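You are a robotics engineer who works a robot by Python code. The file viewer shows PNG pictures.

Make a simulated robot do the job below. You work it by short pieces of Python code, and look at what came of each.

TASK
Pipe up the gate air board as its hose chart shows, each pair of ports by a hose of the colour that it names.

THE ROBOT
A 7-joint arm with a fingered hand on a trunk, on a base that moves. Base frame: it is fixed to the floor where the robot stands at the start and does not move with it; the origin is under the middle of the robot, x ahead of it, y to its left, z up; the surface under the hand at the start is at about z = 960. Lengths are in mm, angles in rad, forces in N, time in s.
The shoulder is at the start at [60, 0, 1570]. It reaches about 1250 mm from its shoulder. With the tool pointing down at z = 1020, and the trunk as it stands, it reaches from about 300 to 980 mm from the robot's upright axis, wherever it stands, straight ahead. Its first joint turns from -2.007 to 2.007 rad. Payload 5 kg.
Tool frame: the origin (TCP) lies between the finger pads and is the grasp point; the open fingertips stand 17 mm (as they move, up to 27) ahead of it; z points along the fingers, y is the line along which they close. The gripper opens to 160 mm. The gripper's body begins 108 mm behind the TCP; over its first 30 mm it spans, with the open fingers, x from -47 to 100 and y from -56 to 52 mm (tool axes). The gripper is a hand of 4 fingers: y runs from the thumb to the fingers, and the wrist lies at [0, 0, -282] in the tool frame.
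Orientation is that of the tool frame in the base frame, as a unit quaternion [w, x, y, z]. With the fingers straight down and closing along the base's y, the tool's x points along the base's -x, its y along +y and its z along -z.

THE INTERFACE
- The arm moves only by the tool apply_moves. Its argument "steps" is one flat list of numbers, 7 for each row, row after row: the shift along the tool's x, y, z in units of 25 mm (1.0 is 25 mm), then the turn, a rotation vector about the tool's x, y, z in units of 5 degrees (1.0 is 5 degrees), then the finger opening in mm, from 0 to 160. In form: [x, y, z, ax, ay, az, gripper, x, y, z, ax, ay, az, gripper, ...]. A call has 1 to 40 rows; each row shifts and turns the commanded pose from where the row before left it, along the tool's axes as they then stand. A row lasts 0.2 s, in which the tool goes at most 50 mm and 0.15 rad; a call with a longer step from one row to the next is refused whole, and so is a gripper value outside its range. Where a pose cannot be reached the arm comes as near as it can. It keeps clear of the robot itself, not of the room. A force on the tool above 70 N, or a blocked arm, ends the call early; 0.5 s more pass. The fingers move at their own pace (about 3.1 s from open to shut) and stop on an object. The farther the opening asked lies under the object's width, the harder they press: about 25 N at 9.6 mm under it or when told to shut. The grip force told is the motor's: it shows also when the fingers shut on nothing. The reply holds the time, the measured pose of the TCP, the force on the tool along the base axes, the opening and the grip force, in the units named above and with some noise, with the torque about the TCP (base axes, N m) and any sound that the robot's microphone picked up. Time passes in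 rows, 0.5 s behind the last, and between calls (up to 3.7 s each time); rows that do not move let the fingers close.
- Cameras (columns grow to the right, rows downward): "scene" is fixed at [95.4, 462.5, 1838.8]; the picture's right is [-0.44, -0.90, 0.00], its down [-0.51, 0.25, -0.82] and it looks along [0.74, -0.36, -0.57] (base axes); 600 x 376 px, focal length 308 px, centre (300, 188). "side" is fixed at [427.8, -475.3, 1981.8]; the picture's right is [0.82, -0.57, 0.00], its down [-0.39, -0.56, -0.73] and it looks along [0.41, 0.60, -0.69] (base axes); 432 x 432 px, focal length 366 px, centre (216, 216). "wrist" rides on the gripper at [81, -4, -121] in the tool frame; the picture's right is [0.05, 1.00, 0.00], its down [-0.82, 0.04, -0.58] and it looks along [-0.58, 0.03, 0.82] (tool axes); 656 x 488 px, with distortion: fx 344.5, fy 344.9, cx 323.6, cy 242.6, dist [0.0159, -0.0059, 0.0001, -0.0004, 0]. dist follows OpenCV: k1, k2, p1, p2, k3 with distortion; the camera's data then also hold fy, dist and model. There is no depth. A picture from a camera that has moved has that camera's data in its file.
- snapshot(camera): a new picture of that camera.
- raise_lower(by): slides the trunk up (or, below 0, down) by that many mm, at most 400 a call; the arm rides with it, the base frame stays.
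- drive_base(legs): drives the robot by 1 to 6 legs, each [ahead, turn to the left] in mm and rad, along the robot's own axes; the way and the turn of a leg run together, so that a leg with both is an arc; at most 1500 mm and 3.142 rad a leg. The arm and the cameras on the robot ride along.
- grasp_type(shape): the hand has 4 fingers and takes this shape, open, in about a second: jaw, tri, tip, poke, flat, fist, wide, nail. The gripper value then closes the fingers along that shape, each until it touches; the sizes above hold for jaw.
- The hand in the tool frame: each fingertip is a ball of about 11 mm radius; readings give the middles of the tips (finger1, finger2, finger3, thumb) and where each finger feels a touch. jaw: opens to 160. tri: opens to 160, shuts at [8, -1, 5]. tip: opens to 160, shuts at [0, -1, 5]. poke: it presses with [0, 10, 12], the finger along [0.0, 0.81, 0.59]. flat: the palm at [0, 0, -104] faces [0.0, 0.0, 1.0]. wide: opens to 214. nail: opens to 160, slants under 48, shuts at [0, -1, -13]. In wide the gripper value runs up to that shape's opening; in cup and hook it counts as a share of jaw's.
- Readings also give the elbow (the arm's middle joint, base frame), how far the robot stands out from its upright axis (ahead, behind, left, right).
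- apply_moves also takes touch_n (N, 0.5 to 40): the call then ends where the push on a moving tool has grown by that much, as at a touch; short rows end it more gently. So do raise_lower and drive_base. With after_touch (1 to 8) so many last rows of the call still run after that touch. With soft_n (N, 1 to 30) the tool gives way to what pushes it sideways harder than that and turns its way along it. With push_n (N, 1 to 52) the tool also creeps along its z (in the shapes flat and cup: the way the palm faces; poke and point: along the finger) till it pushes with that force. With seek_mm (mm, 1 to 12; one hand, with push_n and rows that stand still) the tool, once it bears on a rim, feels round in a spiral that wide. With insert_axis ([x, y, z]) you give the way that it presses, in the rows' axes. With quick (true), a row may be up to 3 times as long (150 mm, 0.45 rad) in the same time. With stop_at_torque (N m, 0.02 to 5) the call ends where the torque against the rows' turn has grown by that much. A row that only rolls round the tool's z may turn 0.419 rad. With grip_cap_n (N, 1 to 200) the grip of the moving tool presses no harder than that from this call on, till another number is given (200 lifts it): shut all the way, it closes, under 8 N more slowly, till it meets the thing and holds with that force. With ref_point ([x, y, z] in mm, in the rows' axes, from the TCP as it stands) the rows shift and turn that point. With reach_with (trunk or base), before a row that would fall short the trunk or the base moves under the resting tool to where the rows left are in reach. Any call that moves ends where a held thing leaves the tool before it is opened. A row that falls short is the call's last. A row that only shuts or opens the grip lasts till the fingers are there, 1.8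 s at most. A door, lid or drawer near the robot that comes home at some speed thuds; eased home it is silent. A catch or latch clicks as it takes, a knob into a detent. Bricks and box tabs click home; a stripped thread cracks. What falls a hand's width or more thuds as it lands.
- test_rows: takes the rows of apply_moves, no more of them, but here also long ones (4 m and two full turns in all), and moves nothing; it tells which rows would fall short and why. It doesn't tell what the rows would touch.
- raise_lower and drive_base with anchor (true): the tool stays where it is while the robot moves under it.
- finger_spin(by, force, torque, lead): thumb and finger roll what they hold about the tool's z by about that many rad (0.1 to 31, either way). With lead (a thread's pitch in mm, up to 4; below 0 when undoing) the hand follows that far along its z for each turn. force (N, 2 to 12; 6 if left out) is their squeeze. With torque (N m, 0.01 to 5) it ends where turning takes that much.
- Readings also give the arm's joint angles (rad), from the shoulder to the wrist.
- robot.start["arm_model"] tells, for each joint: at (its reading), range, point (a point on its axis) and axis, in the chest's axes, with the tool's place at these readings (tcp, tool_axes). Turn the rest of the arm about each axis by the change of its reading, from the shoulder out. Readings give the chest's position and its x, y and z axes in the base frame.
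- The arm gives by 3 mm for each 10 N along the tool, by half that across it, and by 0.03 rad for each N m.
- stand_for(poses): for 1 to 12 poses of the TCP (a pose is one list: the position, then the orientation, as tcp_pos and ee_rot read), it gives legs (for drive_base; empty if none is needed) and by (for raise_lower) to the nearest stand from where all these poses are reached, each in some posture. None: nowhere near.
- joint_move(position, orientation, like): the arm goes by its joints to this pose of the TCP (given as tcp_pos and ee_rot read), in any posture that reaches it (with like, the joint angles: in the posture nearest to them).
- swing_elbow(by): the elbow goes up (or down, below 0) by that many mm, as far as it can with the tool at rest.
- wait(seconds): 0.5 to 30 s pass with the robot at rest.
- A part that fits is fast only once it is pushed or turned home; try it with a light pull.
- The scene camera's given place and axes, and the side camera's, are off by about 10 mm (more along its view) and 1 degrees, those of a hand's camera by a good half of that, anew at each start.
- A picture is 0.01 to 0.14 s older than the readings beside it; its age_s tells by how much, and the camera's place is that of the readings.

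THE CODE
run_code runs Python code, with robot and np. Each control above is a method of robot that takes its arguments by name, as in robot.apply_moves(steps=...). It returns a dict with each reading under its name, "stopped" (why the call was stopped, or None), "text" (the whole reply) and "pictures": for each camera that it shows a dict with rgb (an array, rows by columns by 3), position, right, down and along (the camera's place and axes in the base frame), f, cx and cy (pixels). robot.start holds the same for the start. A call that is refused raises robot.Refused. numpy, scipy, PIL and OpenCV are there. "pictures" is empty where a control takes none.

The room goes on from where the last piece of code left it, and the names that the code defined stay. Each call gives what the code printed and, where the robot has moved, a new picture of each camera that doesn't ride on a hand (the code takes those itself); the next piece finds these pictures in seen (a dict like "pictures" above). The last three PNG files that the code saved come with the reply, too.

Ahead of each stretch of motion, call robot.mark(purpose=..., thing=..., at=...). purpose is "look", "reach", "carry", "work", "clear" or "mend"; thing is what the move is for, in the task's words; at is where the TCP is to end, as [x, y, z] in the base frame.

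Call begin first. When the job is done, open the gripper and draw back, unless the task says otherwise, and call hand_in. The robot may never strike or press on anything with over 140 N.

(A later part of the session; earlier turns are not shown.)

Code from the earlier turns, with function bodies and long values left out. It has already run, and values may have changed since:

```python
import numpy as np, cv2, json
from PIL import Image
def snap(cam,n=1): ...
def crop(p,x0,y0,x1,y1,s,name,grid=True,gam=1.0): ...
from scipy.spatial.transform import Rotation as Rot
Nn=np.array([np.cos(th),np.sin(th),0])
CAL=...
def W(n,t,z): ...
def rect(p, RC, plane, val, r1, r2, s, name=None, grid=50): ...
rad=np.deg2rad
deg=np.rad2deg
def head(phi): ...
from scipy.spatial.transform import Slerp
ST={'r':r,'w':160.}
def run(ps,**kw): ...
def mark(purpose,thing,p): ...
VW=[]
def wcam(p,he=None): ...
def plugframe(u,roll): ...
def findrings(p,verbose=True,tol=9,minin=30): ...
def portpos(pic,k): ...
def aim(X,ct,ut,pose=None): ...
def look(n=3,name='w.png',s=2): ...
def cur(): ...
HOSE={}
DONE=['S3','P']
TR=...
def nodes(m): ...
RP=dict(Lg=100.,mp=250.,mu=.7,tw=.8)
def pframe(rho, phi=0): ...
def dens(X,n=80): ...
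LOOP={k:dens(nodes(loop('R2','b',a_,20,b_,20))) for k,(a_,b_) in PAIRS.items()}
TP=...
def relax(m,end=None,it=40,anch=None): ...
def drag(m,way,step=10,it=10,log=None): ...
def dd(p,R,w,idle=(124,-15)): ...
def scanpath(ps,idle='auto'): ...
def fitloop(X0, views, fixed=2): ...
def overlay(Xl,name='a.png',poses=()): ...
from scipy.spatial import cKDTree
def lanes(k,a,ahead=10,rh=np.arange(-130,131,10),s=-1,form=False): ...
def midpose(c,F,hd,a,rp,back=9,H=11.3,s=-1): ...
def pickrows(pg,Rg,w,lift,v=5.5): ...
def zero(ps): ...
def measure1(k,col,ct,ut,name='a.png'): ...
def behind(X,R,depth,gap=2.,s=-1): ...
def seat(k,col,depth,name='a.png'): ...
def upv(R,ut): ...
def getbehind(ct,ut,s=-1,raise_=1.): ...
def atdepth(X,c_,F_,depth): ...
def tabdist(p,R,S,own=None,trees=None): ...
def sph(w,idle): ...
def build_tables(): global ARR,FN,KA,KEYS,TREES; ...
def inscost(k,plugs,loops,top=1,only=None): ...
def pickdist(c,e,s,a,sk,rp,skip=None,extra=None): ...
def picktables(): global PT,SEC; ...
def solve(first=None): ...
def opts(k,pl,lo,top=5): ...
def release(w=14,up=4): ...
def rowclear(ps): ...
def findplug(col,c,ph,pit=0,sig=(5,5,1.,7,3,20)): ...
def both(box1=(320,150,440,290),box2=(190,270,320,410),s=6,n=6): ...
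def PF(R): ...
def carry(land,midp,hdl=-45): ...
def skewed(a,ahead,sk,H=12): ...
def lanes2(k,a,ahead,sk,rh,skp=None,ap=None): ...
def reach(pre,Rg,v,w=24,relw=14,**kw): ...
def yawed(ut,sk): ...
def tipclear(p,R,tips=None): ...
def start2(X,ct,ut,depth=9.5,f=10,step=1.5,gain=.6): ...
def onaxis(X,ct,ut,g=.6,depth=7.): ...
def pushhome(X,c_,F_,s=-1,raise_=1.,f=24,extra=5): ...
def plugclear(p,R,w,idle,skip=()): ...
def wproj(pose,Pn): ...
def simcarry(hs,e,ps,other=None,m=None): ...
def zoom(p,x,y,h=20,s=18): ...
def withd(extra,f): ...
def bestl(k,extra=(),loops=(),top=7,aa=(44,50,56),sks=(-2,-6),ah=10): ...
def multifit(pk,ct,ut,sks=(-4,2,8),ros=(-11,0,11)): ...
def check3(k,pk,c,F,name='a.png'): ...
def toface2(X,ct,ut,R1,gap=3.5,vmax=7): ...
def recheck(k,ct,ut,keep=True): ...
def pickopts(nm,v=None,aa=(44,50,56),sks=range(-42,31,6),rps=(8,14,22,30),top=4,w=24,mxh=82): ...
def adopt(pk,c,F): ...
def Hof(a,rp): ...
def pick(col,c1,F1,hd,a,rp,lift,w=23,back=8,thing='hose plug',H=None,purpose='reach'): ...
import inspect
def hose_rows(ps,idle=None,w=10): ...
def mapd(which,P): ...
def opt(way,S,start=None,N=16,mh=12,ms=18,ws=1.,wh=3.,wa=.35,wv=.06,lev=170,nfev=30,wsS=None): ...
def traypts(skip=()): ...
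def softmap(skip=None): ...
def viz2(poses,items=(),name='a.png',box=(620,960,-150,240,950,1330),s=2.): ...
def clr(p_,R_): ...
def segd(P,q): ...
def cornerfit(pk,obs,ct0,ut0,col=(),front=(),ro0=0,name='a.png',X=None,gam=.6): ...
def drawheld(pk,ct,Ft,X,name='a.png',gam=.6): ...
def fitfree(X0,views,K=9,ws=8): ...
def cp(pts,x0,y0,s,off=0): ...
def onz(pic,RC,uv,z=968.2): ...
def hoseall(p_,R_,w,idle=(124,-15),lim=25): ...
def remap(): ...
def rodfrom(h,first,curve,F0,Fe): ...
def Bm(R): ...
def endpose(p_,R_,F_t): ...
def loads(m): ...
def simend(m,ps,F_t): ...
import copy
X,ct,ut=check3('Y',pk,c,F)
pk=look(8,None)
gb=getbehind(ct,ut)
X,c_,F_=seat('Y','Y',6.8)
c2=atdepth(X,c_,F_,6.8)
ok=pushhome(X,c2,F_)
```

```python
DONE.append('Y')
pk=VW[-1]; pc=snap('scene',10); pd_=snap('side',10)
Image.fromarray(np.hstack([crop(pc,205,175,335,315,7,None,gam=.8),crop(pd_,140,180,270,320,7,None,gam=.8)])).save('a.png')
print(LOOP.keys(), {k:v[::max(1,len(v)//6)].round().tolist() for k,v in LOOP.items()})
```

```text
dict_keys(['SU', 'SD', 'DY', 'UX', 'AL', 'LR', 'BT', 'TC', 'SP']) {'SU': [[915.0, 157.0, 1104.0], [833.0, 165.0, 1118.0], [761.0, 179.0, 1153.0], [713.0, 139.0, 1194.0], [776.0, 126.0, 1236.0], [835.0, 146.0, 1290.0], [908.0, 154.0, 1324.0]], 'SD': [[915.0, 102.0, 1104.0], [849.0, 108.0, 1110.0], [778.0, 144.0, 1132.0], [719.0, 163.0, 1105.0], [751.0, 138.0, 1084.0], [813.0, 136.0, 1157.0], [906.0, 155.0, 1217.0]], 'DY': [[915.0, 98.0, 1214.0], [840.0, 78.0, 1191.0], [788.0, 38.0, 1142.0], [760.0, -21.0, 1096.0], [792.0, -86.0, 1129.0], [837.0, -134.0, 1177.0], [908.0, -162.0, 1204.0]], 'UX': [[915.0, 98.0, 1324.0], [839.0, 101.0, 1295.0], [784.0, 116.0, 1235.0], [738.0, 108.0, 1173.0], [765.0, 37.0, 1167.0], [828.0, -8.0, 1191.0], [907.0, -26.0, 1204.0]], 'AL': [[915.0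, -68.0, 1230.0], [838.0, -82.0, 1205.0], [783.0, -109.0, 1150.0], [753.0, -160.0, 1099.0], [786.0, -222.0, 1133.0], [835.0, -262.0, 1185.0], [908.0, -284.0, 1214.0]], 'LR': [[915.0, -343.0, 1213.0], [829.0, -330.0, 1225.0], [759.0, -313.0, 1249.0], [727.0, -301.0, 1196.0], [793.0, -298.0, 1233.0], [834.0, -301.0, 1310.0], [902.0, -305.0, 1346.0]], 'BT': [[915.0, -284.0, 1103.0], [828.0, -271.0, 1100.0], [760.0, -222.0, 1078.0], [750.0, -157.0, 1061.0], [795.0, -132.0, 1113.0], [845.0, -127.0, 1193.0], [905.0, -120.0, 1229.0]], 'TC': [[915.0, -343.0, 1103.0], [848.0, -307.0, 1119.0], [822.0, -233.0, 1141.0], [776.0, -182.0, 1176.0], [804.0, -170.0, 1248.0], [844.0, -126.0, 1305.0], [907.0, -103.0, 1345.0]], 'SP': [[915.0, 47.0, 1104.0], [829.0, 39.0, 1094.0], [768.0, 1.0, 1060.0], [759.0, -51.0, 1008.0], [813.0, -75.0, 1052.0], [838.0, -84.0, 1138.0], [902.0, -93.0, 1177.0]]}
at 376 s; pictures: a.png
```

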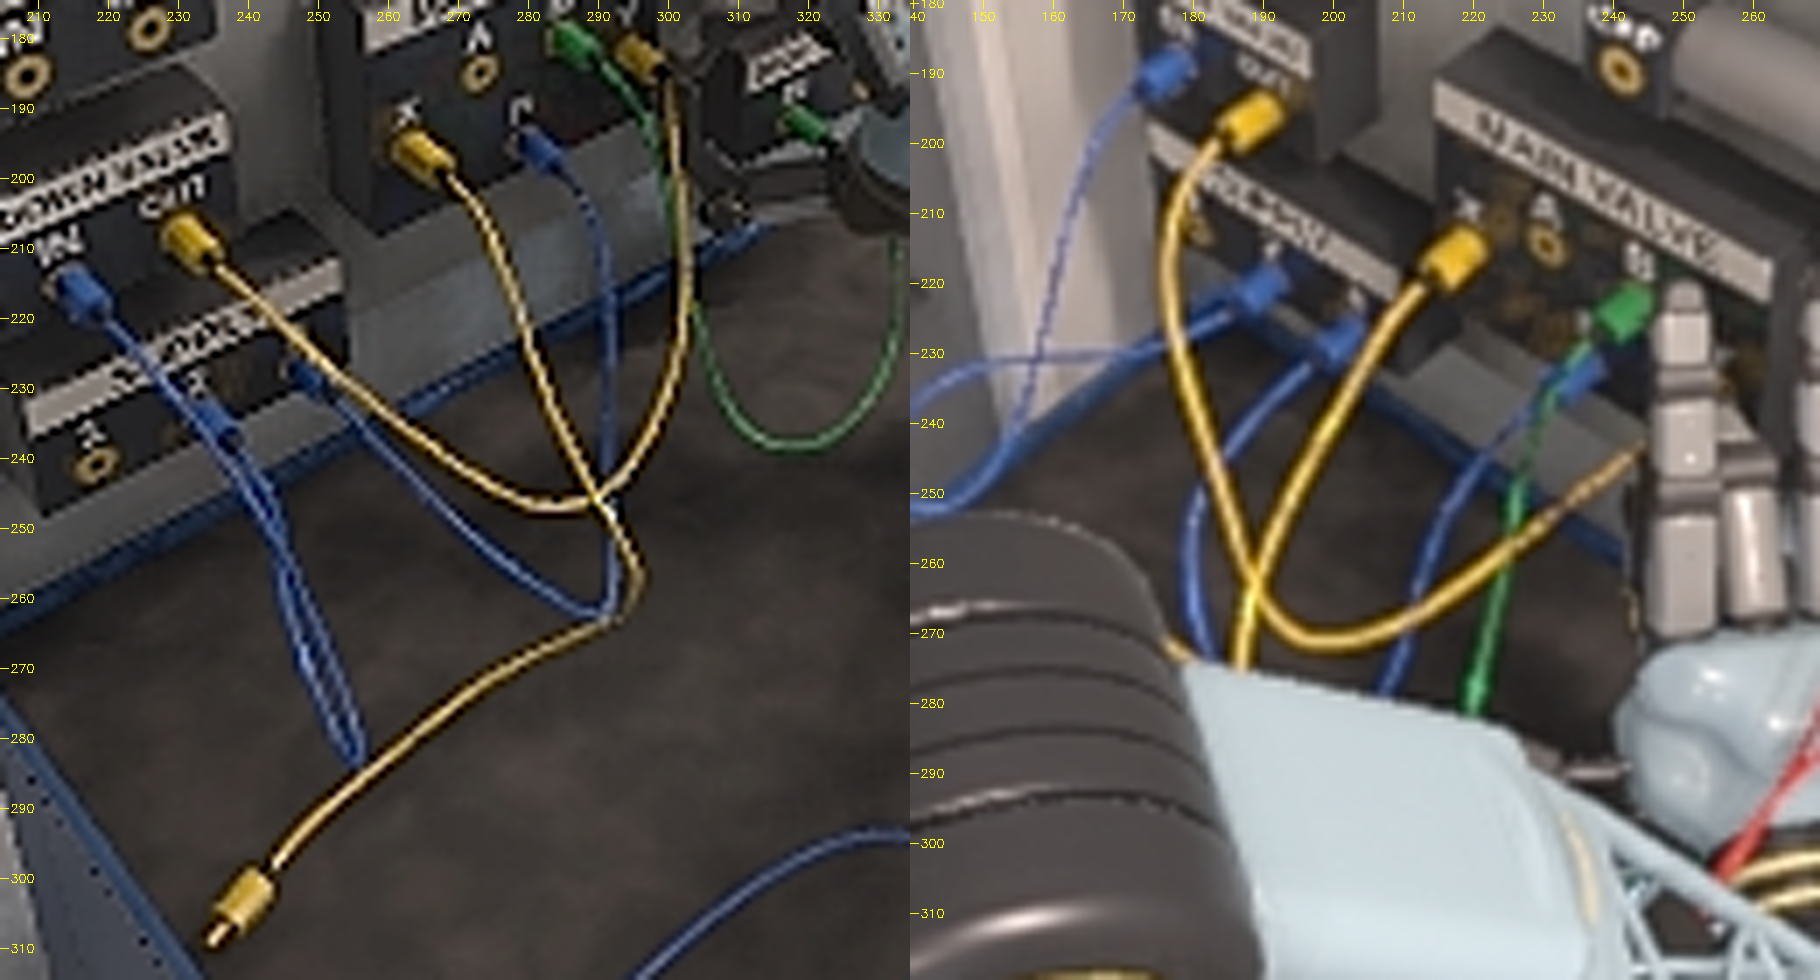

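```python
cD=cp([(225,272),(280,325),(350,390),(420,440),(490,485),(550,507),(600,493),(650,430),(678,350),(687,270),(680,180),(670,95)],205,175,7)
sD=cp([(1210,155),(1178,210),(1170,280),(1185,380),(1220,490),(1255,580),(1285,625),(1325,642),(1400,625),(1500,555),(1580,495),(1635,450)],140,180,7,910)
wD=np.array([(315,238),(295,214),(260,184),(210,149),(150,104),(90,62),(40,28),(5,6)],float)
DY=fitloop(LOOP['DY'][::max(1,len(LOOP['DY'])//12)] if False else np.array([[915,98.4,1214],[840,85,1185],[795,40,1130],[765,-20,1090],[785,-85,1125],[835,-135,1178],[915,-161.2,1203.6]],float),[(pk,wcam(pk),wD),(pd_,CAL['side'],sD),(pc,CAL['scene'],cD)])
cX=cp([(460,185),(490,235),(520,310),(555,405),(597,495),(635,560),(632,600),(600,625),(520,660),(440,712),(360,778),(280,857)],205,175,7)
sX=cp([(1415,290),(1370,360),(1320,445),(1275,535),(1252,600),(1243,660),(1175,652)],140,180,7,910)
A_=onz(pc,CAL['scene'],cp([(246,898)],205,175,7)[0]); B_=onz(pc,CAL['scene'],cp([(212,942)],205,175,7)[0]); print(A_.round(),deg(np.arctan2(*(B_-A_)[1::-1])).round())
TP['Y2a']=(round(A_[0]),round(A_[1]),round(deg(np.arctan2(*(B_-A_)[1::-1]))))
XLg=fitloop(np.array([[895,-25.5,1204],[850,-22,1180],[812,-15,1135],[780,-20,1085],[760,-25,1035],[775,10,990],[785,80,968],[778,162,968]],float),[(pd_,CAL['side'],sX),(pc,CAL['scene'],cX)])
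print(DY[::8].round()); print(XLg[::8].round()); overlay([DY,XLg])
HOSE['DY']=DY; HOSE['XL']=XLg; remap()
n,t,ph=TP['Y2a']; c=W(n,t,968.2); HOSE['XL']=XLg[XLg[:,2]>985]
for a in (40,50,60,70):
  for hd in (60,70,80,90,100):
   for rp in (0,10):
    pg,Rg=midpose(c,plugframe(head(ph),0),hd,a,rp,back=8,H=Hof(a,rp)); h,s=dd(pg,Rg,24)
    print(a,hd,rp,h[0],hoseall(pg,Rg,24),plugclear(pg,Rg,24,(124,-15),['Y2a'])[0])
```

```text
rms px 0.23 length 505.0
[773. 185. 968.] 113.0
rms px 0.23 length 448.0
[[ 915.   98. 1214.]
 [ 864.   91. 1203.]
 [ 835.   72. 1170.]
 [ 818.   41. 1126.]
 [ 803.    6. 1083.]
 [ 793.  -35. 1068.]
 [ 802.  -80. 1092.]
 [ 824. -114. 1137.]
 [ 853. -136. 1170.]
 [ 882. -153. 1196.]]
[[ 895.  -26. 1204.]
 [ 864.  -27. 1189.]
 [ 835.  -23. 1158.]
 [ 807.  -21. 1123.]
 [ 782.  -23. 1088.]
 [ 763.  -31. 1055.]
 [ 759.  -26. 1024.]
 [ 779.    3. 1000.]
 [ 792.   50.  984.]
 [ 792.  107.  974.]]
40 60 0 (-17, 'f1', 'rimL') {'SD': (0, 'body')} (28, 'f1', 'B1a')
40 60 10 (-3, 'f1', 'rimL') {'SD': (-1, 'body')} (32, 'f1', 'B1a')
40 70 0 (-16, 'f1', 'tray') {'SD': (3, 'body')} (19, 'f1', 'B1a')
40 70 10 (6, 'cam', 'tray') {'SP': (13, 'wrist'), 'SD': (1, 'f3'), 'XL': (13, 'wrist')} (19, 'f1', 'B1a')
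40 80 0 (-16, 'f1', 'tray') {'SP': (10, 'wrist'), 'SD': (6, 'body'), 'XL': (9, 'wrist'), 'DY': (21, 'wrist')} (10, 'f1', 'B1a')
40 80 10 (6, 'cam', 'tray') {'SP': (-7, 'wrist'), 'SD': (3, 'f3'), 'XL': (-15, 'wrist'), 'DY': (-1, 'wrist')} (1, 'f1', 'B1a')
40 90 0 (-16, 'f1', 'tray') {'SP': (-9, 'wrist'), 'SD': (10, 'body'), 'XL': (-18, 'wrist'), 'DY': (-6, 'wrist')} (5, 'f1', 'B1a')
40 90 10 (6, 'cam', 'tray') {'SP': (-23, 'wrist'), 'SD': (6, 'f3'), 'XL': (-42, 'wrist'), 'DY': (-24, 'wrist')} (1, 'f1', 'B1a')
40 100 0 (-16, 'f1', 'tray') {'SP': (-24, 'wrist'), 'SD': (13, 'body'), 'XL': (-45, 'wrist'), 'DY': (-27, 'wrist')} (11, 'f1', 'B1a')
40 100 10 (6, 'cam', 'tray') {'SP': (-32, 'wrist'), 'SD': (9, 'f3'), 'XL': (-47, 'wrist'), 'DY': (-26, 'wrist')} (15, 'f1', 'B1a')
50 60 0 (-14, 'f1', 'rimL') {'SD': (-18, 'body')} (28, 'f1', 'B1a')
50 60 10 (2, 'f1', 'rimL') {'SD': (-16, 'body')} (34, 'f1', 'B1a')
50 70 0 (-10, 'f1', 'tray') {'SD': (-16, 'body')} (16, 'f1', 'B1a')
50 70 10 (11, 'f1', 'tray') {'SD': (-14, 'body'), 'DY': (22, 'wrist')} (18, 'f1', 'B1a')
50 80 0 (-10, 'f1', 'tray') {'SD': (-14, 'body'), 'XL': (20, 'cam')} (6, 'f1', 'B1a')
50 80 10 (11, 'f1', 'tray') {'SP': (13, 'wrist'), 'SD': (-14, 'body'), 'XL': (6, 'wrist'), 'DY': (-3, 'wrist')} (4, 'f1', 'B1a')
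50 90 0 (-10, 'f1', 'tray') {'SP': (17, 'wrist'), 'SD': (-11, 'body'), 'XL': (3, 'cam'), 'DY': (1, 'wrist')} (4, 'f1', 'B1a')
50 90 10 (11, 'f1', 'tray') {'SP': (3, 'wrist'), 'SD': (-12, 'body'), 'XL': (-13, 'wrist'), 'DY': (-25, 'wrist')} (6, 'f1', 'B1a')
50 100 0 (-10, 'f1', 'tray') {'SP': (7, 'wrist'), 'SD': (-7, 'body'), 'XL': (-7, 'wrist'), 'DY': (-22, 'wrist')} (11, 'f1', 'B1a')
50 100 10 (9, 'wrist', 'plugX') {'SP': (-3, 'wrist'), 'SD': (-9, 'body'), 'XL': (-18, 'wrist'), 'DY': (-36, 'wrist')} (19, 'f1', 'B1a')
60 60 0 (-12, 'f1', 'rimL') {'SD': (-20, 'body')} (29, 'f1', 'B1a')
60 60 10 (8, 'f1', 'rimL') {'SD': (-14, 'body')} (36, 'f1', 'B1a')
60 70 0 (-4, 'f1', 'tray') {'SD': (-17, 'body')} (13, 'f1', 'B1a')
60 70 10 (17, 'f1', 'tray') {'SD': (-15, 'body'), 'DY': (15, 'wrist')} (19, 'f1', 'B1a')
60 80 0 (-4, 'f1', 'tray') {'SP': (24, 'cam'), 'SD': (-20, 'body')} (2, 'f1', 'B1a')
60 80 10 (17, 'f1', 'tray') {'SP': (16, 'cam'), 'SD': (-21, 'body'), 'DY': (-5, 'wrist')} (11, 'f1', 'B1a')
60 90 0 (-4, 'f1', 'tray') {'SP': (9, 'cam'), 'SD': (-16, 'body'), 'DY': (8, 'wrist')} (3, 'f1', 'B1a')
60 90 10 (17, 'f1', 'tray') {'SP': (10, 'cam'), 'SD': (-18, 'body'), 'DY': (-25, 'wrist')} (12, 'f1', 'B1a')
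60 100 0 (-4, 'f1', 'tray') {'SP': (11, 'cam'), 'SD': (-19, 'body'), 'DY': (-12, 'wrist')} (13, 'f1', 'B1a')
60 100 10 (14, 'wrist', 'plugDO') {'SP': (14, 'cam'), 'SD': (-18, 'wrist'), 'DY': (-42, 'wrist')} (23, 'f1', 'B1a')
70 60 0 (-7, 'f1', 'rimL') {'SD': (-20, 'body')} (30, 'f1', 'B1a')
70 60 10 (14, 'f1', 'rimL') {'SD': (-19, 'body')} (37, 'f1', 'B1a')
70 70 0 (2, 'f1', 'tray') {'SD': (-20, 'body')} (11, 'f1', 'B1a')
70 70 10 (22, 'nails', 'rimL') {'SD': (-22, 'wrist'), 'DY': (12, 'wrist')} (21, 'f1', 'B1a')
70 80 0 (2, 'f1', 'tray') {'SD': (-20, 'body')} (0, 'f1', 'B1a')
70 80 10 (23, 'f1', 'tray') {'SP': (17, 'cam'), 'SD': (-26, 'wrist'), 'DY': (-2, 'wrist')} (17, 'f1', 'B1a')
70 90 0 (2, 'f1', 'tray') {'SP': (13, 'cam'), 'SD': (-23, 'wrist'), 'DY': (21, 'wrist')} (2, 'f1', 'B1a')
70 90 10 (23, 'f1', 'tray') {'SP': (9, 'cam'), 'SD': (-29, 'wrist'), 'DY': (-14, 'wrist')} (18, 'f1', 'B1a')
70 100 0 (2, 'f1', 'tray') {'SP': (7, 'cam'), 'SD': (-30, 'wrist'), 'DY': (8, 'wrist')} (14, 'f1', 'B1a')
70 100 10 (6, 'wrist', 'plugDO') {'SP': (4, 'cam'), 'SD': (-35, 'wrist'), 'DY': (-23, 'wrist')} (28, 'f1', 'B1a')
at 376 s; pictures: a.png
```

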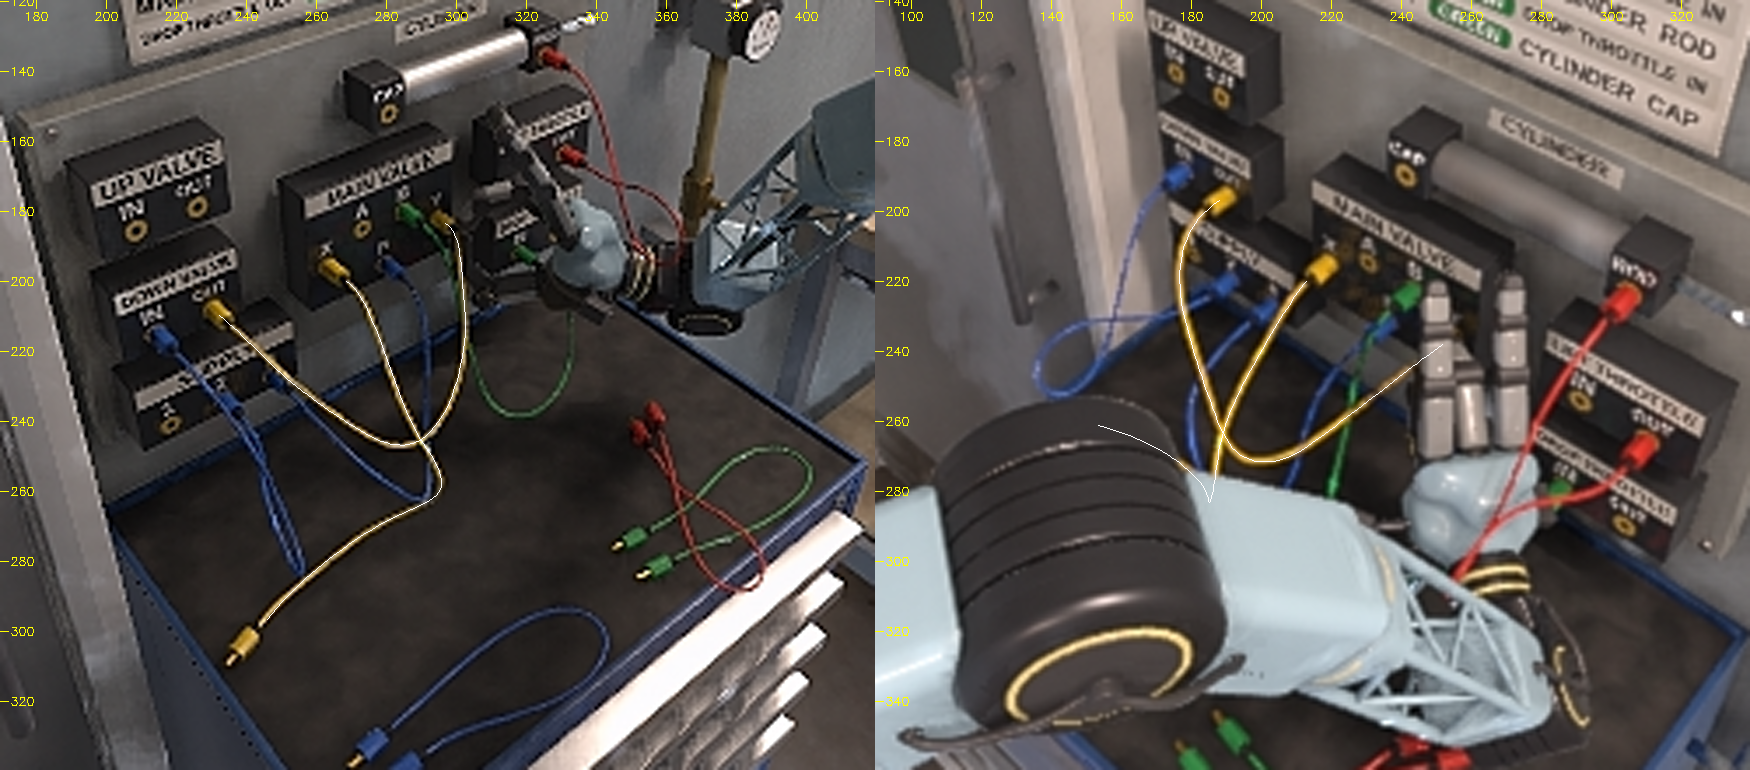

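```python
bestl('A',top=4)
xl=HOSE.pop('XL'); bestl('A',('UO',),('UX',),top=3); HOSE['XL']=xl
bestl('LI',top=4)
bestl('TO',('A','LI'),('AL',),top=4)
bestl('CAP',('A','LI'),('AL',),top=3)
bestl('UO',('A','LI','CAP','TO'),('AL','TC'),top=4)
bestl('UO',('A','LI','CAP','TO','UI','S1'),('AL','TC','SU'),top=4)
bestl('UI',('A','LI','CAP','TO'),('AL','TC'),top=4)
bestl('UI',('A','LI','CAP','TO','UO'),('AL','TC','UX'),top=4)
bestl('S1',top=5)
```

```text
A () ()
    10.9 (-10, 56, -6, (8, 'th', 'plugB'), (17, 'f1', 'DY'))
    8.6 (-25, 56, -6, (7, 'f2', 'plugX'), (11, 'f2', 'XL'))
    4.2 (-95, 56, -2, (8, 'f2', 'plugX'), (-9, 'f1', 'XL'))
    2.7 (-110, 44, -2, (9, 'f2', 'plugP'), (-14, 'f2', 'XL'))
A ('UO',) ('UX',)
    10.9 (-10, 56, -6, (8, 'th', 'plugB'), (17, 'f1', 'DY'))
    8.4 (-25, 56, -6, (7, 'f2', 'plugX'), (10, 'f2', 'UX'))
    2.8 (-90, 44, -6, (9, 'f2', 'plugX'), (-12, 'f2', 'UX'))
LI () ()
    10.8 (-55, 44, -2, (10, 'f3', 'plugY'), (15, 'th', 'LR'))
    6.3 (115, 56, -2, (6, 'f3', 'LIFT'), (9, 'f2', 'LR'))
    5.1 (-40, 44, -6, (5, 'f3', 'plugY'), (6, 'th', 'LR'))
    3.2 (65, 44, -6, (9, 'f3', 'plugROD'), (-12, 'f1', 'LR'))
TO ('A', 'LI') ('AL',)
    9.8 (120, 44, -2, (11, 'f1', 'plugLO'), (15, 'f1', 'LR'))
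    1.7 (-65, 56, -2, (10, 'f1', 'tray'), (-21, 'wrist', 'AL'))
    0.2 (-50, 44, -6, (7, 'f2', 'plugTI'), (-21, 'body', 'AL'))
    -3.3 (35, 44, -6, (-1, 'f3', 'plugLI'), (-4, 'f3', 'LR'))
CAP ('A', 'LI') ('AL',)
    11.8 (0, 44, -2, (30, '', ''), (96, 'f1', 'AL'))
    11.5 (-15, 44, -2, (30, '', ''), (71, 'f1', 'AL'))
    11.5 (15, 44, -2, (30, '', ''), (102, 'nails', 'BT'))
UO ('A', 'LI', 'CAP', 'TO') ('AL', 'TC')
    11.1 (40, 44, -2, (8, 'f3', 'UP'), (88, 'th', 'DY'))
    10.8 (55, 44, -2, (31, 'f3', 'board'), (77, 'th', 'DY'))
    10.6 (70, 44, -2, (30, 'th', 'DOWN'), (66, 'th', 'DY'))
    10.3 (85, 44, -2, (25, 'th', 'DOWN'), (48, 'th', 'DY'))
UO ('A', 'LI', 'CAP', 'TO', 'UI', 'S1') ('AL', 'TC', 'SU')
    11.1 (40, 44, -2, (8, 'f3', 'UP'), (34, 'f2', 'SU'))
    10.8 (55, 44, -2, (31, 'f3', 'board'), (40, 'f2', 'SU'))
    10.6 (70, 44, -2, (30, 'th', 'DOWN'), (41, 'nails', 'SU'))
    10.3 (85, 44, -2, (25, 'th', 'DOWN'), (42, 'nails', 'SU'))
UI ('A', 'LI', 'CAP', 'TO') ('AL', 'TC')
    10.7 (65, 44, -2, (10, 'f1', 'frame'), (53, 'th', 'DY'))
    10.4 (80, 44, -2, (26, 'th', 'DOWN'), (37, 'th', 'DY'))
    10.2 (95, 44, -2, (24, 'th', 'DOWN'), (30, 'th', 'DY'))
    9.9 (110, 44, -2, (20, 'th', 'plugDI'), (21, 'th', 'SD'))
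UI ('A', 'LI', 'CAP', 'TO', 'UO') ('AL', 'TC', 'UX')
    9.5 (95, 56, -6, (17, 'th', 'plugDO'), (15, 'body', 'UX'))
    9.1 (75, 56, -6, (15, 'th', 'plugUO'), (12, 'th', 'UX'))
    6.8 (60, 56, -2, (6, 'f1', 'frame'), (7, 'th', 'UX'))
    6.4 (110, 56, -2, (9, 'f3', 'UP'), (1, 'body', 'UX'))
S1 () ()
    2.8 (-115, 50, -2, (1, 'f3', 'tray'), (20, 'cam', 'SD'))
    0.1 (-100, 50, -2, (-2, 'f3', 'tray'), (18, 'cam', 'SD'))
    -1.6 (-85, 44, -6, (1, 'f3', 'tray'), (-2, 'cam', 'SD'))
    -9.6 (55, 44, -6, (-3, 'f1', 'frame'), (-20, 'body', 'DY'))
    -11.6 (-70, 44, -6, (-8, 'f3', 'frame'), (-7, 'cam', 'SD'))
at 376 s; pictures: none, as the robot has not moved
```

```python
pc=snap('scene',16); crop(pc,335,225,415,300,12,'a.png',gam=.8)
Image.fromarray(rect(pc,CAL['scene'],'z',968.3,(-430,-120),(490,780),3.2)).save('b.png')
pickopts('R2b',top=4,sks=range(-18,19,6)); pickopts('R2a',top=4,sks=range(-18,19,6))
print(TR['R2'])
```

```text
R2b (727, -290, -20)
    6.0 (44, -20, 8, (6, 'f1', 'tray'), (0, 'f3', 'BT'), (2, 'th', 'R2a'))
    5.8 (44, -2, 8, (6, 'f1', 'tray'), (10, 'f3', 'BT'), (-4, 'th', 'R2a'))
    5.8 (50, -2, 8, (9, 'f1', 'tray'), (10, 'f3', 'BT'), (-4, 'th', 'R2a'))
    5.8 (50, -26, 8, (9, 'f1', 'tray'), (-2, 'f3', 'BT'), (5, 'th', 'R2a'))
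R2a (733, -325, -38)
    8.4 (56, -38, 22, (41, 'f1', 'tray'), (11, 'f3', 'BT'), (3, 'nails', 'R2b'))
    8.2 (44, -38, 14, (19, 'cam', 'tray'), (12, 'f3', 'BT'), (0, 'f2', 'R2b'))
    8.2 (50, -38, 14, (22, 'f1', 'tray'), (13, 'f3', 'BT'), (0, 'f2', 'R2b'))
    8.2 (44, -56, 22, (17, 'cam', 'tray'), (14, 'f3', 'BT'), (3, 'f2', 'R2b'))
[(893, 271), (830, 296), (760, 325), (690, 358), (630, 395), (603, 435), (615, 468), (650, 477), (700, 455), (750, 415), (800, 380), (860, 354), (922, 328)]
at 376 s; pictures: a.png, b.png
```

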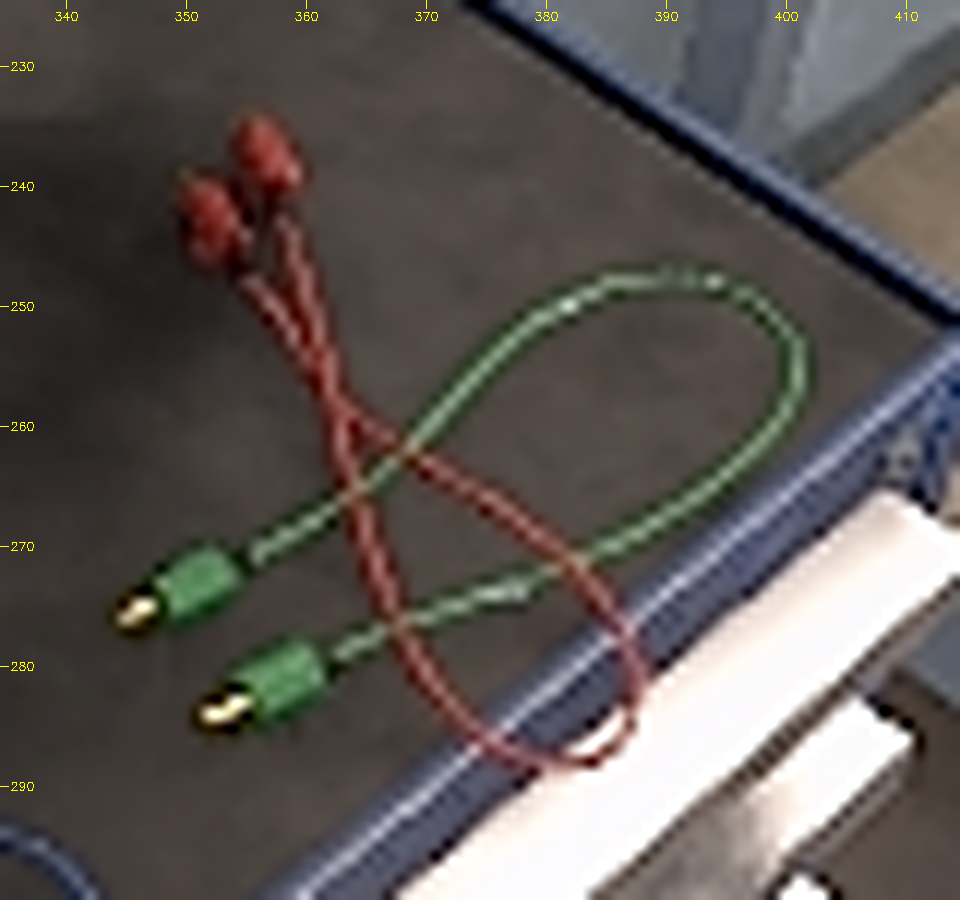

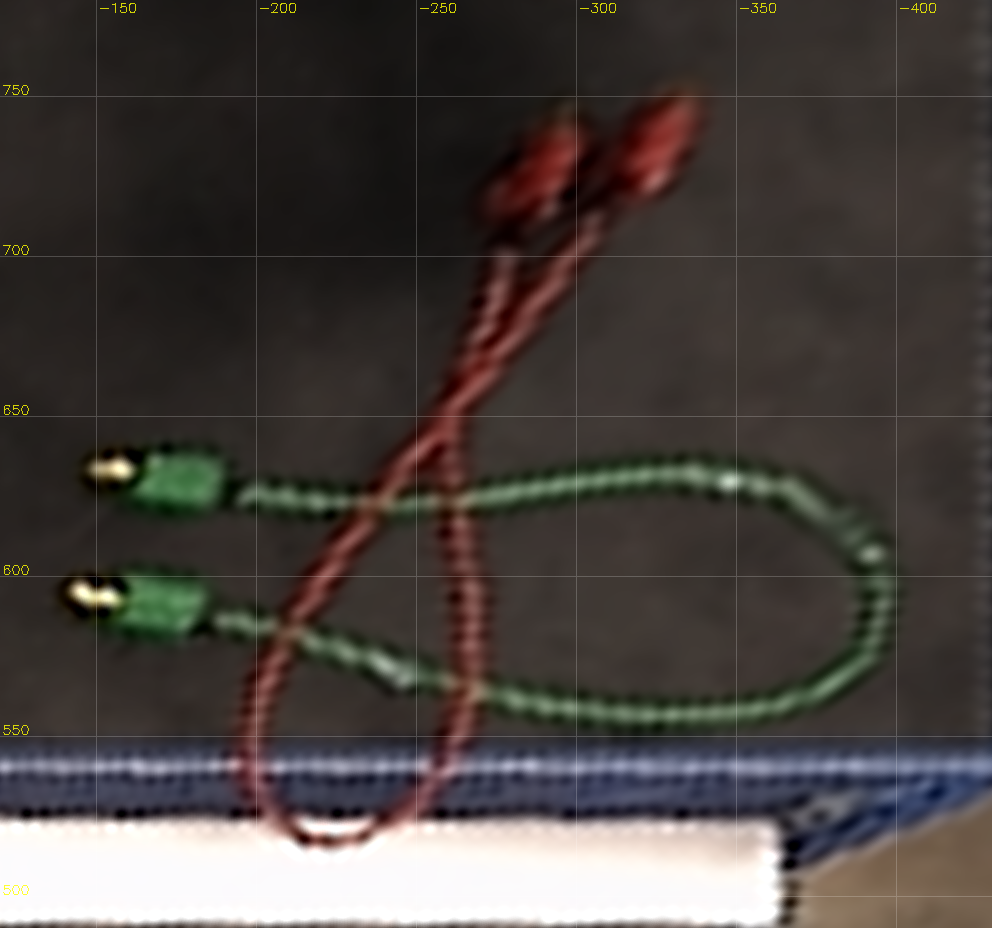

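```python
for a in (52,56,60):
  for sk in (-5,0): lanes2('A',a,8,sk,range(-30,11,5))
cur_R2=np.array([[715,-311],[680,-281],[650,-257],[620,-234],[590,-213],[560,-199],[535,-197],[518,-215],[522,-243],[545,-262],[575,-267],[615,-264],[650,-263],[680,-272],[708,-282]],float)
cR=np.c_[cur_R2,np.full(len(cur_R2),968.2)]
Fe=Rot.from_euler('z',rad(-20)).as_matrix()
mR=rodfrom('R2','a',cR,pframe(0,-38),Fe); print(loads(mR), mR['l'].sum())
for _ in range(3): relaxp(mR,np.array([727,-290,968.]),30)
mh=copy.deepcopy(mR); logs=[nodes(mR)]
for c_,hd_,ro_ in [((725,-320,1000),-36,10),((700,-270,1080),-25,5),((700,-170,1180),-10,-5),((760,-90,1235),0,-15),((915,-68,1230),0,-22)]:
    mh=drag(mh,[(c_,pframe(ro_,hd_))],step=16,it=8); logs.append(nodes(mh)); print(nodes(mh)[-1].round(),deg(np.arctan2(mh['R'][-1][1,0],mh['R'][-1][0,0])).round())
viz2([],[('m%d'%i,l) for i,l in enumerate(logs)],s=1.3,name='a.png',box=(490,960,-420,40,950,1330))
```

```text
A a 52 ah 8 sk -5 None -30:2/2/7(f2-plugX)[7 f2-XL] -25:6/6/8 -20:10/6/10 -15:13/6/10 -10:11/6/7 -5:7/6/4(th-plugB) 0:3/3/1(th-plugB) 5:0/0/-1(th-plugB)[7 th-BT] 10:-4/-4/-3(th-plugB)[3 th-BT]
A a 52 ah 8 sk 0 None -30:3/1/5(f3-DOWN)[7 f2-XL] -25:8/-3/8(f3-DOWN) -20:12/-3/8(f3-DOWN) -15:12/-3/7(f3-DOWN) -10:8/-3/7(f3-DOWN) -5:5/-3/4(f3-DOWN) 0:1/-3/2(f3-DOWN) 5:-3/-3/1(th-plugB)[6 th-BT] 10:-6/-6/-1(th-plugB)[3 th-BT]
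A a 56 ah 8 sk -5 None -30:3/3/7(f2-plugX)[8 f2-XL] -25:7/7/9 -20:10/5/11 -15:14/5/11 -10:11/5/8 -5:7/5/4(th-plugB) 0:4/4/1(th-plugB) 5:0/0/-2(th-plugB)[7 th-BT] 10:-4/-4/-4(th-plugB)[4 th-BT]
A a 56 ah 8 sk 0 None -30:4/2/5(f3-DOWN)[8 f2-XL] -25:8/-4/6(f3-DOWN) -20:12/-4/6(f3-DOWN) -15:13/-4/6(f3-DOWN) -10:9/-4/6(f3-DOWN) -5:5/-4/4(f3-DOWN) 0:1/-4/2(f3-DOWN) 5:-2/-2/0(th-plugB)[7 th-BT] 10:-6/-6/-1(th-plugB)[4 th-BT]
A a 60 ah 8 sk -5 None -30:3/3/7(f2-plugX)[9 f2-XL] -25:7/6/9 -20:11/5/12 -15:15/4/11(f3-DOWN) -10:11/4/8(f3-DOWN) -5:8/4/5(f3-DOWN) 0:4/4/1(th-plugB) 5:0/0/-2(th-plugB)[8 th-BT] 10:-4/-4/-4(th-plugB)[4 th-BT]
A a 60 ah 8 sk 0 None -30:4/3/5(f3-DOWN)[9 f2-XL] -25:8/-3/4(f3-DOWN) -20:12/-6/4(f3-DOWN) -15:13/-6/4(f3-DOWN) -10:9/-6/4(f3-DOWN) -5:6/-6/4(f3-DOWN) 0:2/-5/2(f3-DOWN) 5:-2/-2/0(th-plugB)[8 th-BT] 10:-6/-6/-2(th-plugB)[4 th-BT]
twist now 0.0
(np.float64(0.0), np.float64(3.6)) 494.82714893920456
[ 728. -290.  968.] -3.0
[ 728. -291.  968.] -5.0
[ 726. -298.  968.] -45.0
[ 729. -297.  968.] -74.0
[ 737. -296.  968.] -114.0
at 376 s; pictures: a.png
```

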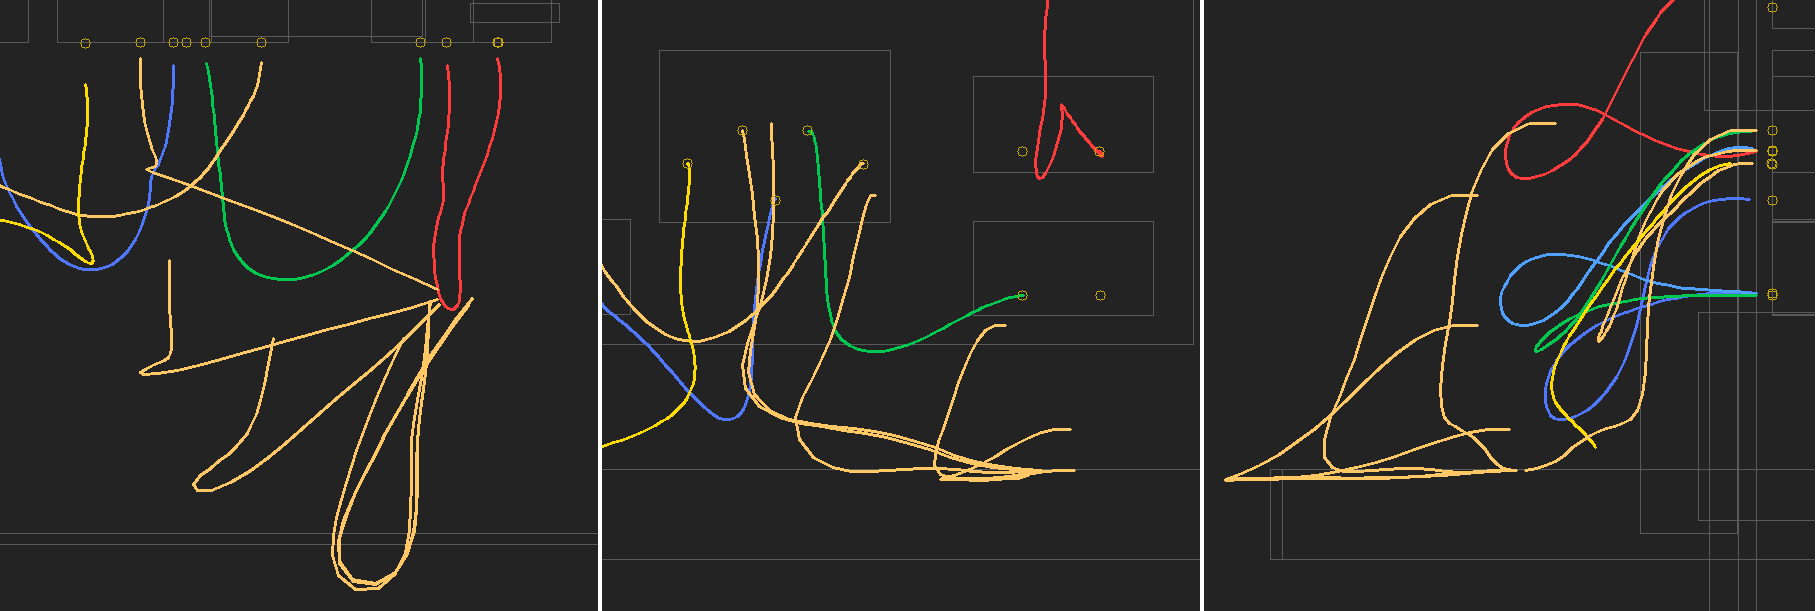

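```python
src=inspect.getsource(relax)
src=src.replace("        if anch is not None:","""        if OBS[0] is not None:
            dO,iO=OBS[0].query(X); v=X-OBS[0].data[iO]; v/=np.linalg.norm(v,axis=1)[:,None]+1e-9; pe=np.maximum(13-dO,0); pe[:4]=0
            F-=v*(kc*pe*.6)[:,None]; K+=(kc*.6*(dO<14))[:,None]*np.maximum(v*v,.05)
        if anch is not None:""")
OBS=[None]; exec(src)
def setobs(keys): OBS[0]=cKDTree(np.vstack([dens(HOSE[k],300) for k in keys])) if keys else None
def simfirst(m,way,mu=None,step=12):
    m=copy.deepcopy(m); logs=[nodes(m)]; mu0=RP['mu']
    if mu: RP['mu']=mu
    for c_,hd_,ro_ in way: m=drag(m,[(c_,pframe(ro_,hd_))],step=step,it=8); logs.append(nodes(m))
    RP['mu']=mu0; e=nodes(m)[-1]; ph_=deg(np.arctan2(m['R'][-1][1,0],m['R'][-1][0,0])); return m,logs,(round(e[0]),round(e[1]),round(ph_))
def secondpick(m,v,skip):
    HOSE['own']=dens(nodes(m)[:-5]); HOSE['own']=HOSE['own'][HOSE['own'][:,2]>980]; old=dict(TP)
    for k in skip: TP.pop(k,None)
    TP['tmp']=v
    try: pickopts('tmp',top=2,sks=range(-18,19,6),aa=(44,56),rps=(8,14),mxh=110)
    finally: HOSE.pop('own'); TP.clear(); TP.update(old)
setobs(['SP','BT','DY','LR','XL'])
cases={'a-LI':[((725,-320,1000),-36,10),((720,-290,1080),-20,-10),((780,-265,1180),-5,-40),((915,-283,1213),0,-65)],
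       'a-A':[((725,-320,1000),-36,10),((700,-270,1080),-25,5),((700,-170,1180),-10,-5),((760,-90,1235),0,-15),((915,-68,1230),0,-22)]}
outs={}
for k,w_ in cases.items():
  for mu in (.8,.4):
    m_,lg,v=simfirst(mR,w_,mu); outs[k,mu]=(m_,lg); print(k,mu,v); secondpick(m_,v,['R2a','R2b'])
viz2([],[('m%d'%i,outs[k][1][-1]) for i,k in enumerate(outs)],s=1.3,name='a.png',box=(490,960,-420,40,950,1330))
```

```text
a-LI 0.8 (792, -378, -100)
tmp (792, -378, -100)
    2.6 (44, -82, 14, (19, 'cam', 'tray'), (-8, 'body', 'BT'), (113, 'cam', 'G2a'))
    2.6 (56, -82, 14, (24, 'f1', 'tray'), (-8, 'body', 'BT'), (119, 'cam', 'G2a'))
a-LI 0.4 (839, -404, -79)
tmp (839, -404, -79)
    7.2 (44, -67, 14, (19, 'cam', 'tray'), (5, 'body', 'BT'), (134, 'cam', 'G2a'))
    3.8 (56, -85, 8, (11, 'f1', 'tray'), (-8, 'body', 'BT'), (180, 'cam', 'G2a'))
a-A 0.8 (739, -293, -115)
tmp (739, -293, -115)
    0.8 (56, -115, 8, (11, 'f1', 'tray'), (-17, 'body', 'BT'), (58, 'th', 'G2a'))
    -0.0 (56, -97, 8, (11, 'f1', 'tray'), (-18, 'body', 'BT'), (64, 'th', 'G2a'))
a-A 0.4 (744, -284, -114)
tmp (744, -284, -114)
    0.3 (44, -96, 8, (6, 'f1', 'tray'), (-17, 'body', 'BT'), (53, 'th', 'G2a'))
    0.1 (56, -108, 8, (11, 'f1', 'tray'), (-19, 'body', 'BT'), (56, 'th', 'G2a'))
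at 376 s; pictures: a.png
```

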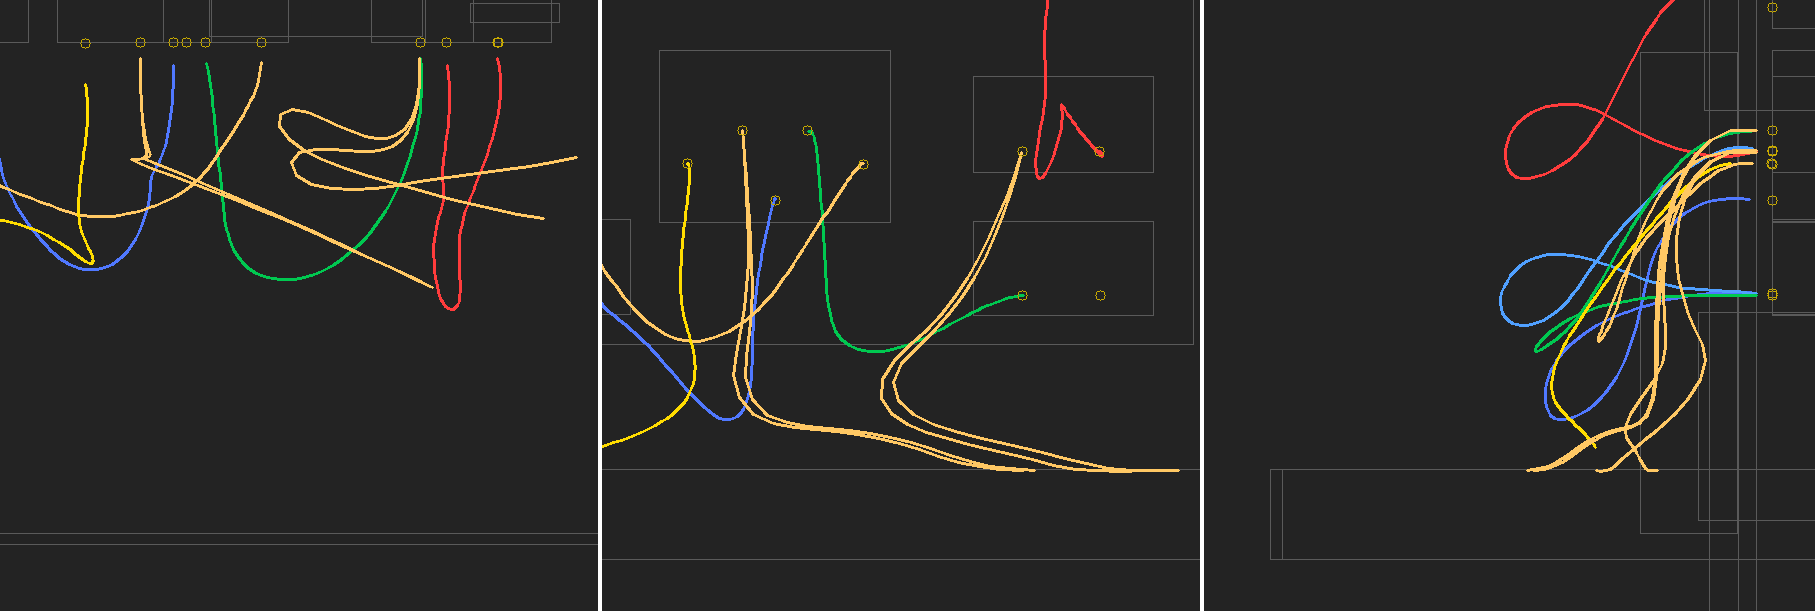

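```python
import re
i0=src.index("        if OBS[0] is not None:"); i1=src.index("        if anch is not None:")
src2=src[:i0]+"""        if OBS[0] is not None:
            ff=np.array([0,.25,.5,.75]); Xs=(X[2:n,None]*(1-ff)[None,:,None]+X[3:n+1,None]*ff[None,:,None]).reshape(-1,3)
            dO,iO=OBS[0].query(Xs); v=Xs-OBS[0].data[iO]; v/=np.linalg.norm(v,axis=1)[:,None]+1e-9; pe=np.maximum(10-dO,0); kO=40.
            Fs=(v*(kO*pe)[:,None]).reshape(-1,4,3); Ks=((kO*(dO<11.5))[:,None]*np.maximum(v*v,.1)).reshape(-1,4,3)
            F[2:n]-=(Fs*(1-ff)[None,:,None]).sum(1); F[3:n+1]-=(Fs*ff[None,:,None]).sum(1); K[2:n]+=(Ks*(1-ff)[None,:,None]).sum(1); K[3:n+1]+=(Ks*ff[None,:,None]).sum(1)
"""+src[i1:].replace("d*=min(1,.25/mx)","d*=min(1,.25/mx); dX=np.abs(Jf@d.ravel()).max(); d*=min(1,(4. if OBS[0] is not None else 1e9)/(dX+1e-9))")
exec(src2)
def simsecond(m,way):
    m=copy.deepcopy(m); e0=(nodes(m)[-1],m['R'][-1]); ph0=deg(np.arctan2(e0[1][1,0],e0[1][0,0])); base=Rot.from_euler('z',rad(ph0)).as_matrix().T@e0[1]
    ro0=deg(np.arctan2(base[2,1],base[1,1])); log=[]
    for c_,hd_,ro_ in way:
        e1=(np.array(c_,float),Rot.from_euler('z',rad(hd_)).as_matrix()@Rot.from_euler('x',rad(ro0+ro_)).as_matrix()); sl=Slerp([0,1],Rot.from_matrix([e0[1],e1[1]])); k=int(np.linalg.norm(e1[0]-e0[0])/6)+2
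        for f in np.linspace(0,1,k)[1:]: relax(m,(e0[0]+(e1[0]-e0[0])*f,sl(f).as_matrix()),12)
        e0=e1; log.append(nodes(m))
    relax(m,e0,60); return m,log,round(ro0)
import time; t0=time.time()
outs={}
for k,w_ in cases.items():
  for mu in (.5,):
    m_,lg,v=simfirst(mR,w_,mu,step=5); outs[k]=(m_,lg,v); print(k,mu,v,time.time()-t0); secondpick(m_,v,['R2a','R2b'])
viz2([],[('m%d'%i,outs[k][1][-1]) for i,k in enumerate(outs)],s=1.3,name='a.png',box=(490,960,-440,40,950,1330))
v=outs['a-LI'][2]; mA,_,r0=simsecond(outs['a-LI'][0],[((v[0]-20,v[1]+10,1000),v[2],0),((680,-270,1080),-40,-5),((690,-150,1180),-10,-15),((780,-80,1235),0,-25),((915,-68,1230),0,-27)]); print(loads(mA),r0)
v=outs['a-A'][2]; mB,_,r0=simsecond(outs['a-A'][0],[((v[0]-20,v[1],1000),v[2],0),((700,-260,1080),-60,-15),((760,-250,1170),-20,-50),((915,-283,1213),0,-65)]); print(loads(mB),r0)
viz2([],[('m',nodes(mA)),('SD',nodes(mB))],s=1.3,name='b.png',box=(490,960,-440,40,950,1330))
```

```text
a-LI 0.5 (820, -362, -62) 1.0320885181427002
tmp (820, -362, -62)
    8.2 (44, -44, 14, (19, 'cam', 'tray'), (9, 'f1', 'own'), (77, 'cam', 'G2a'))
    4.0 (44, -56, 14, (19, 'cam', 'tray'), (-5, 'body', 'BT'), (83, 'cam', 'G2a'))
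a-A 0.5 (738, -296, -108) 2.8824257850646973
tmp (738, -296, -108)
    1.1 (56, -102, 8, (11, 'f1', 'tray'), (-16, 'body', 'BT'), (63, 'th', 'G2a'))
    0.8 (56, -114, 8, (11, 'f1', 'tray'), (-17, 'body', 'BT'), (59, 'th', 'G2a'))
(np.float64(169.0), np.float64(14.3)) 23
(np.float64(-34.0), np.float64(14.0)) 60
at 376 s; pictures: a.png, b.png
```

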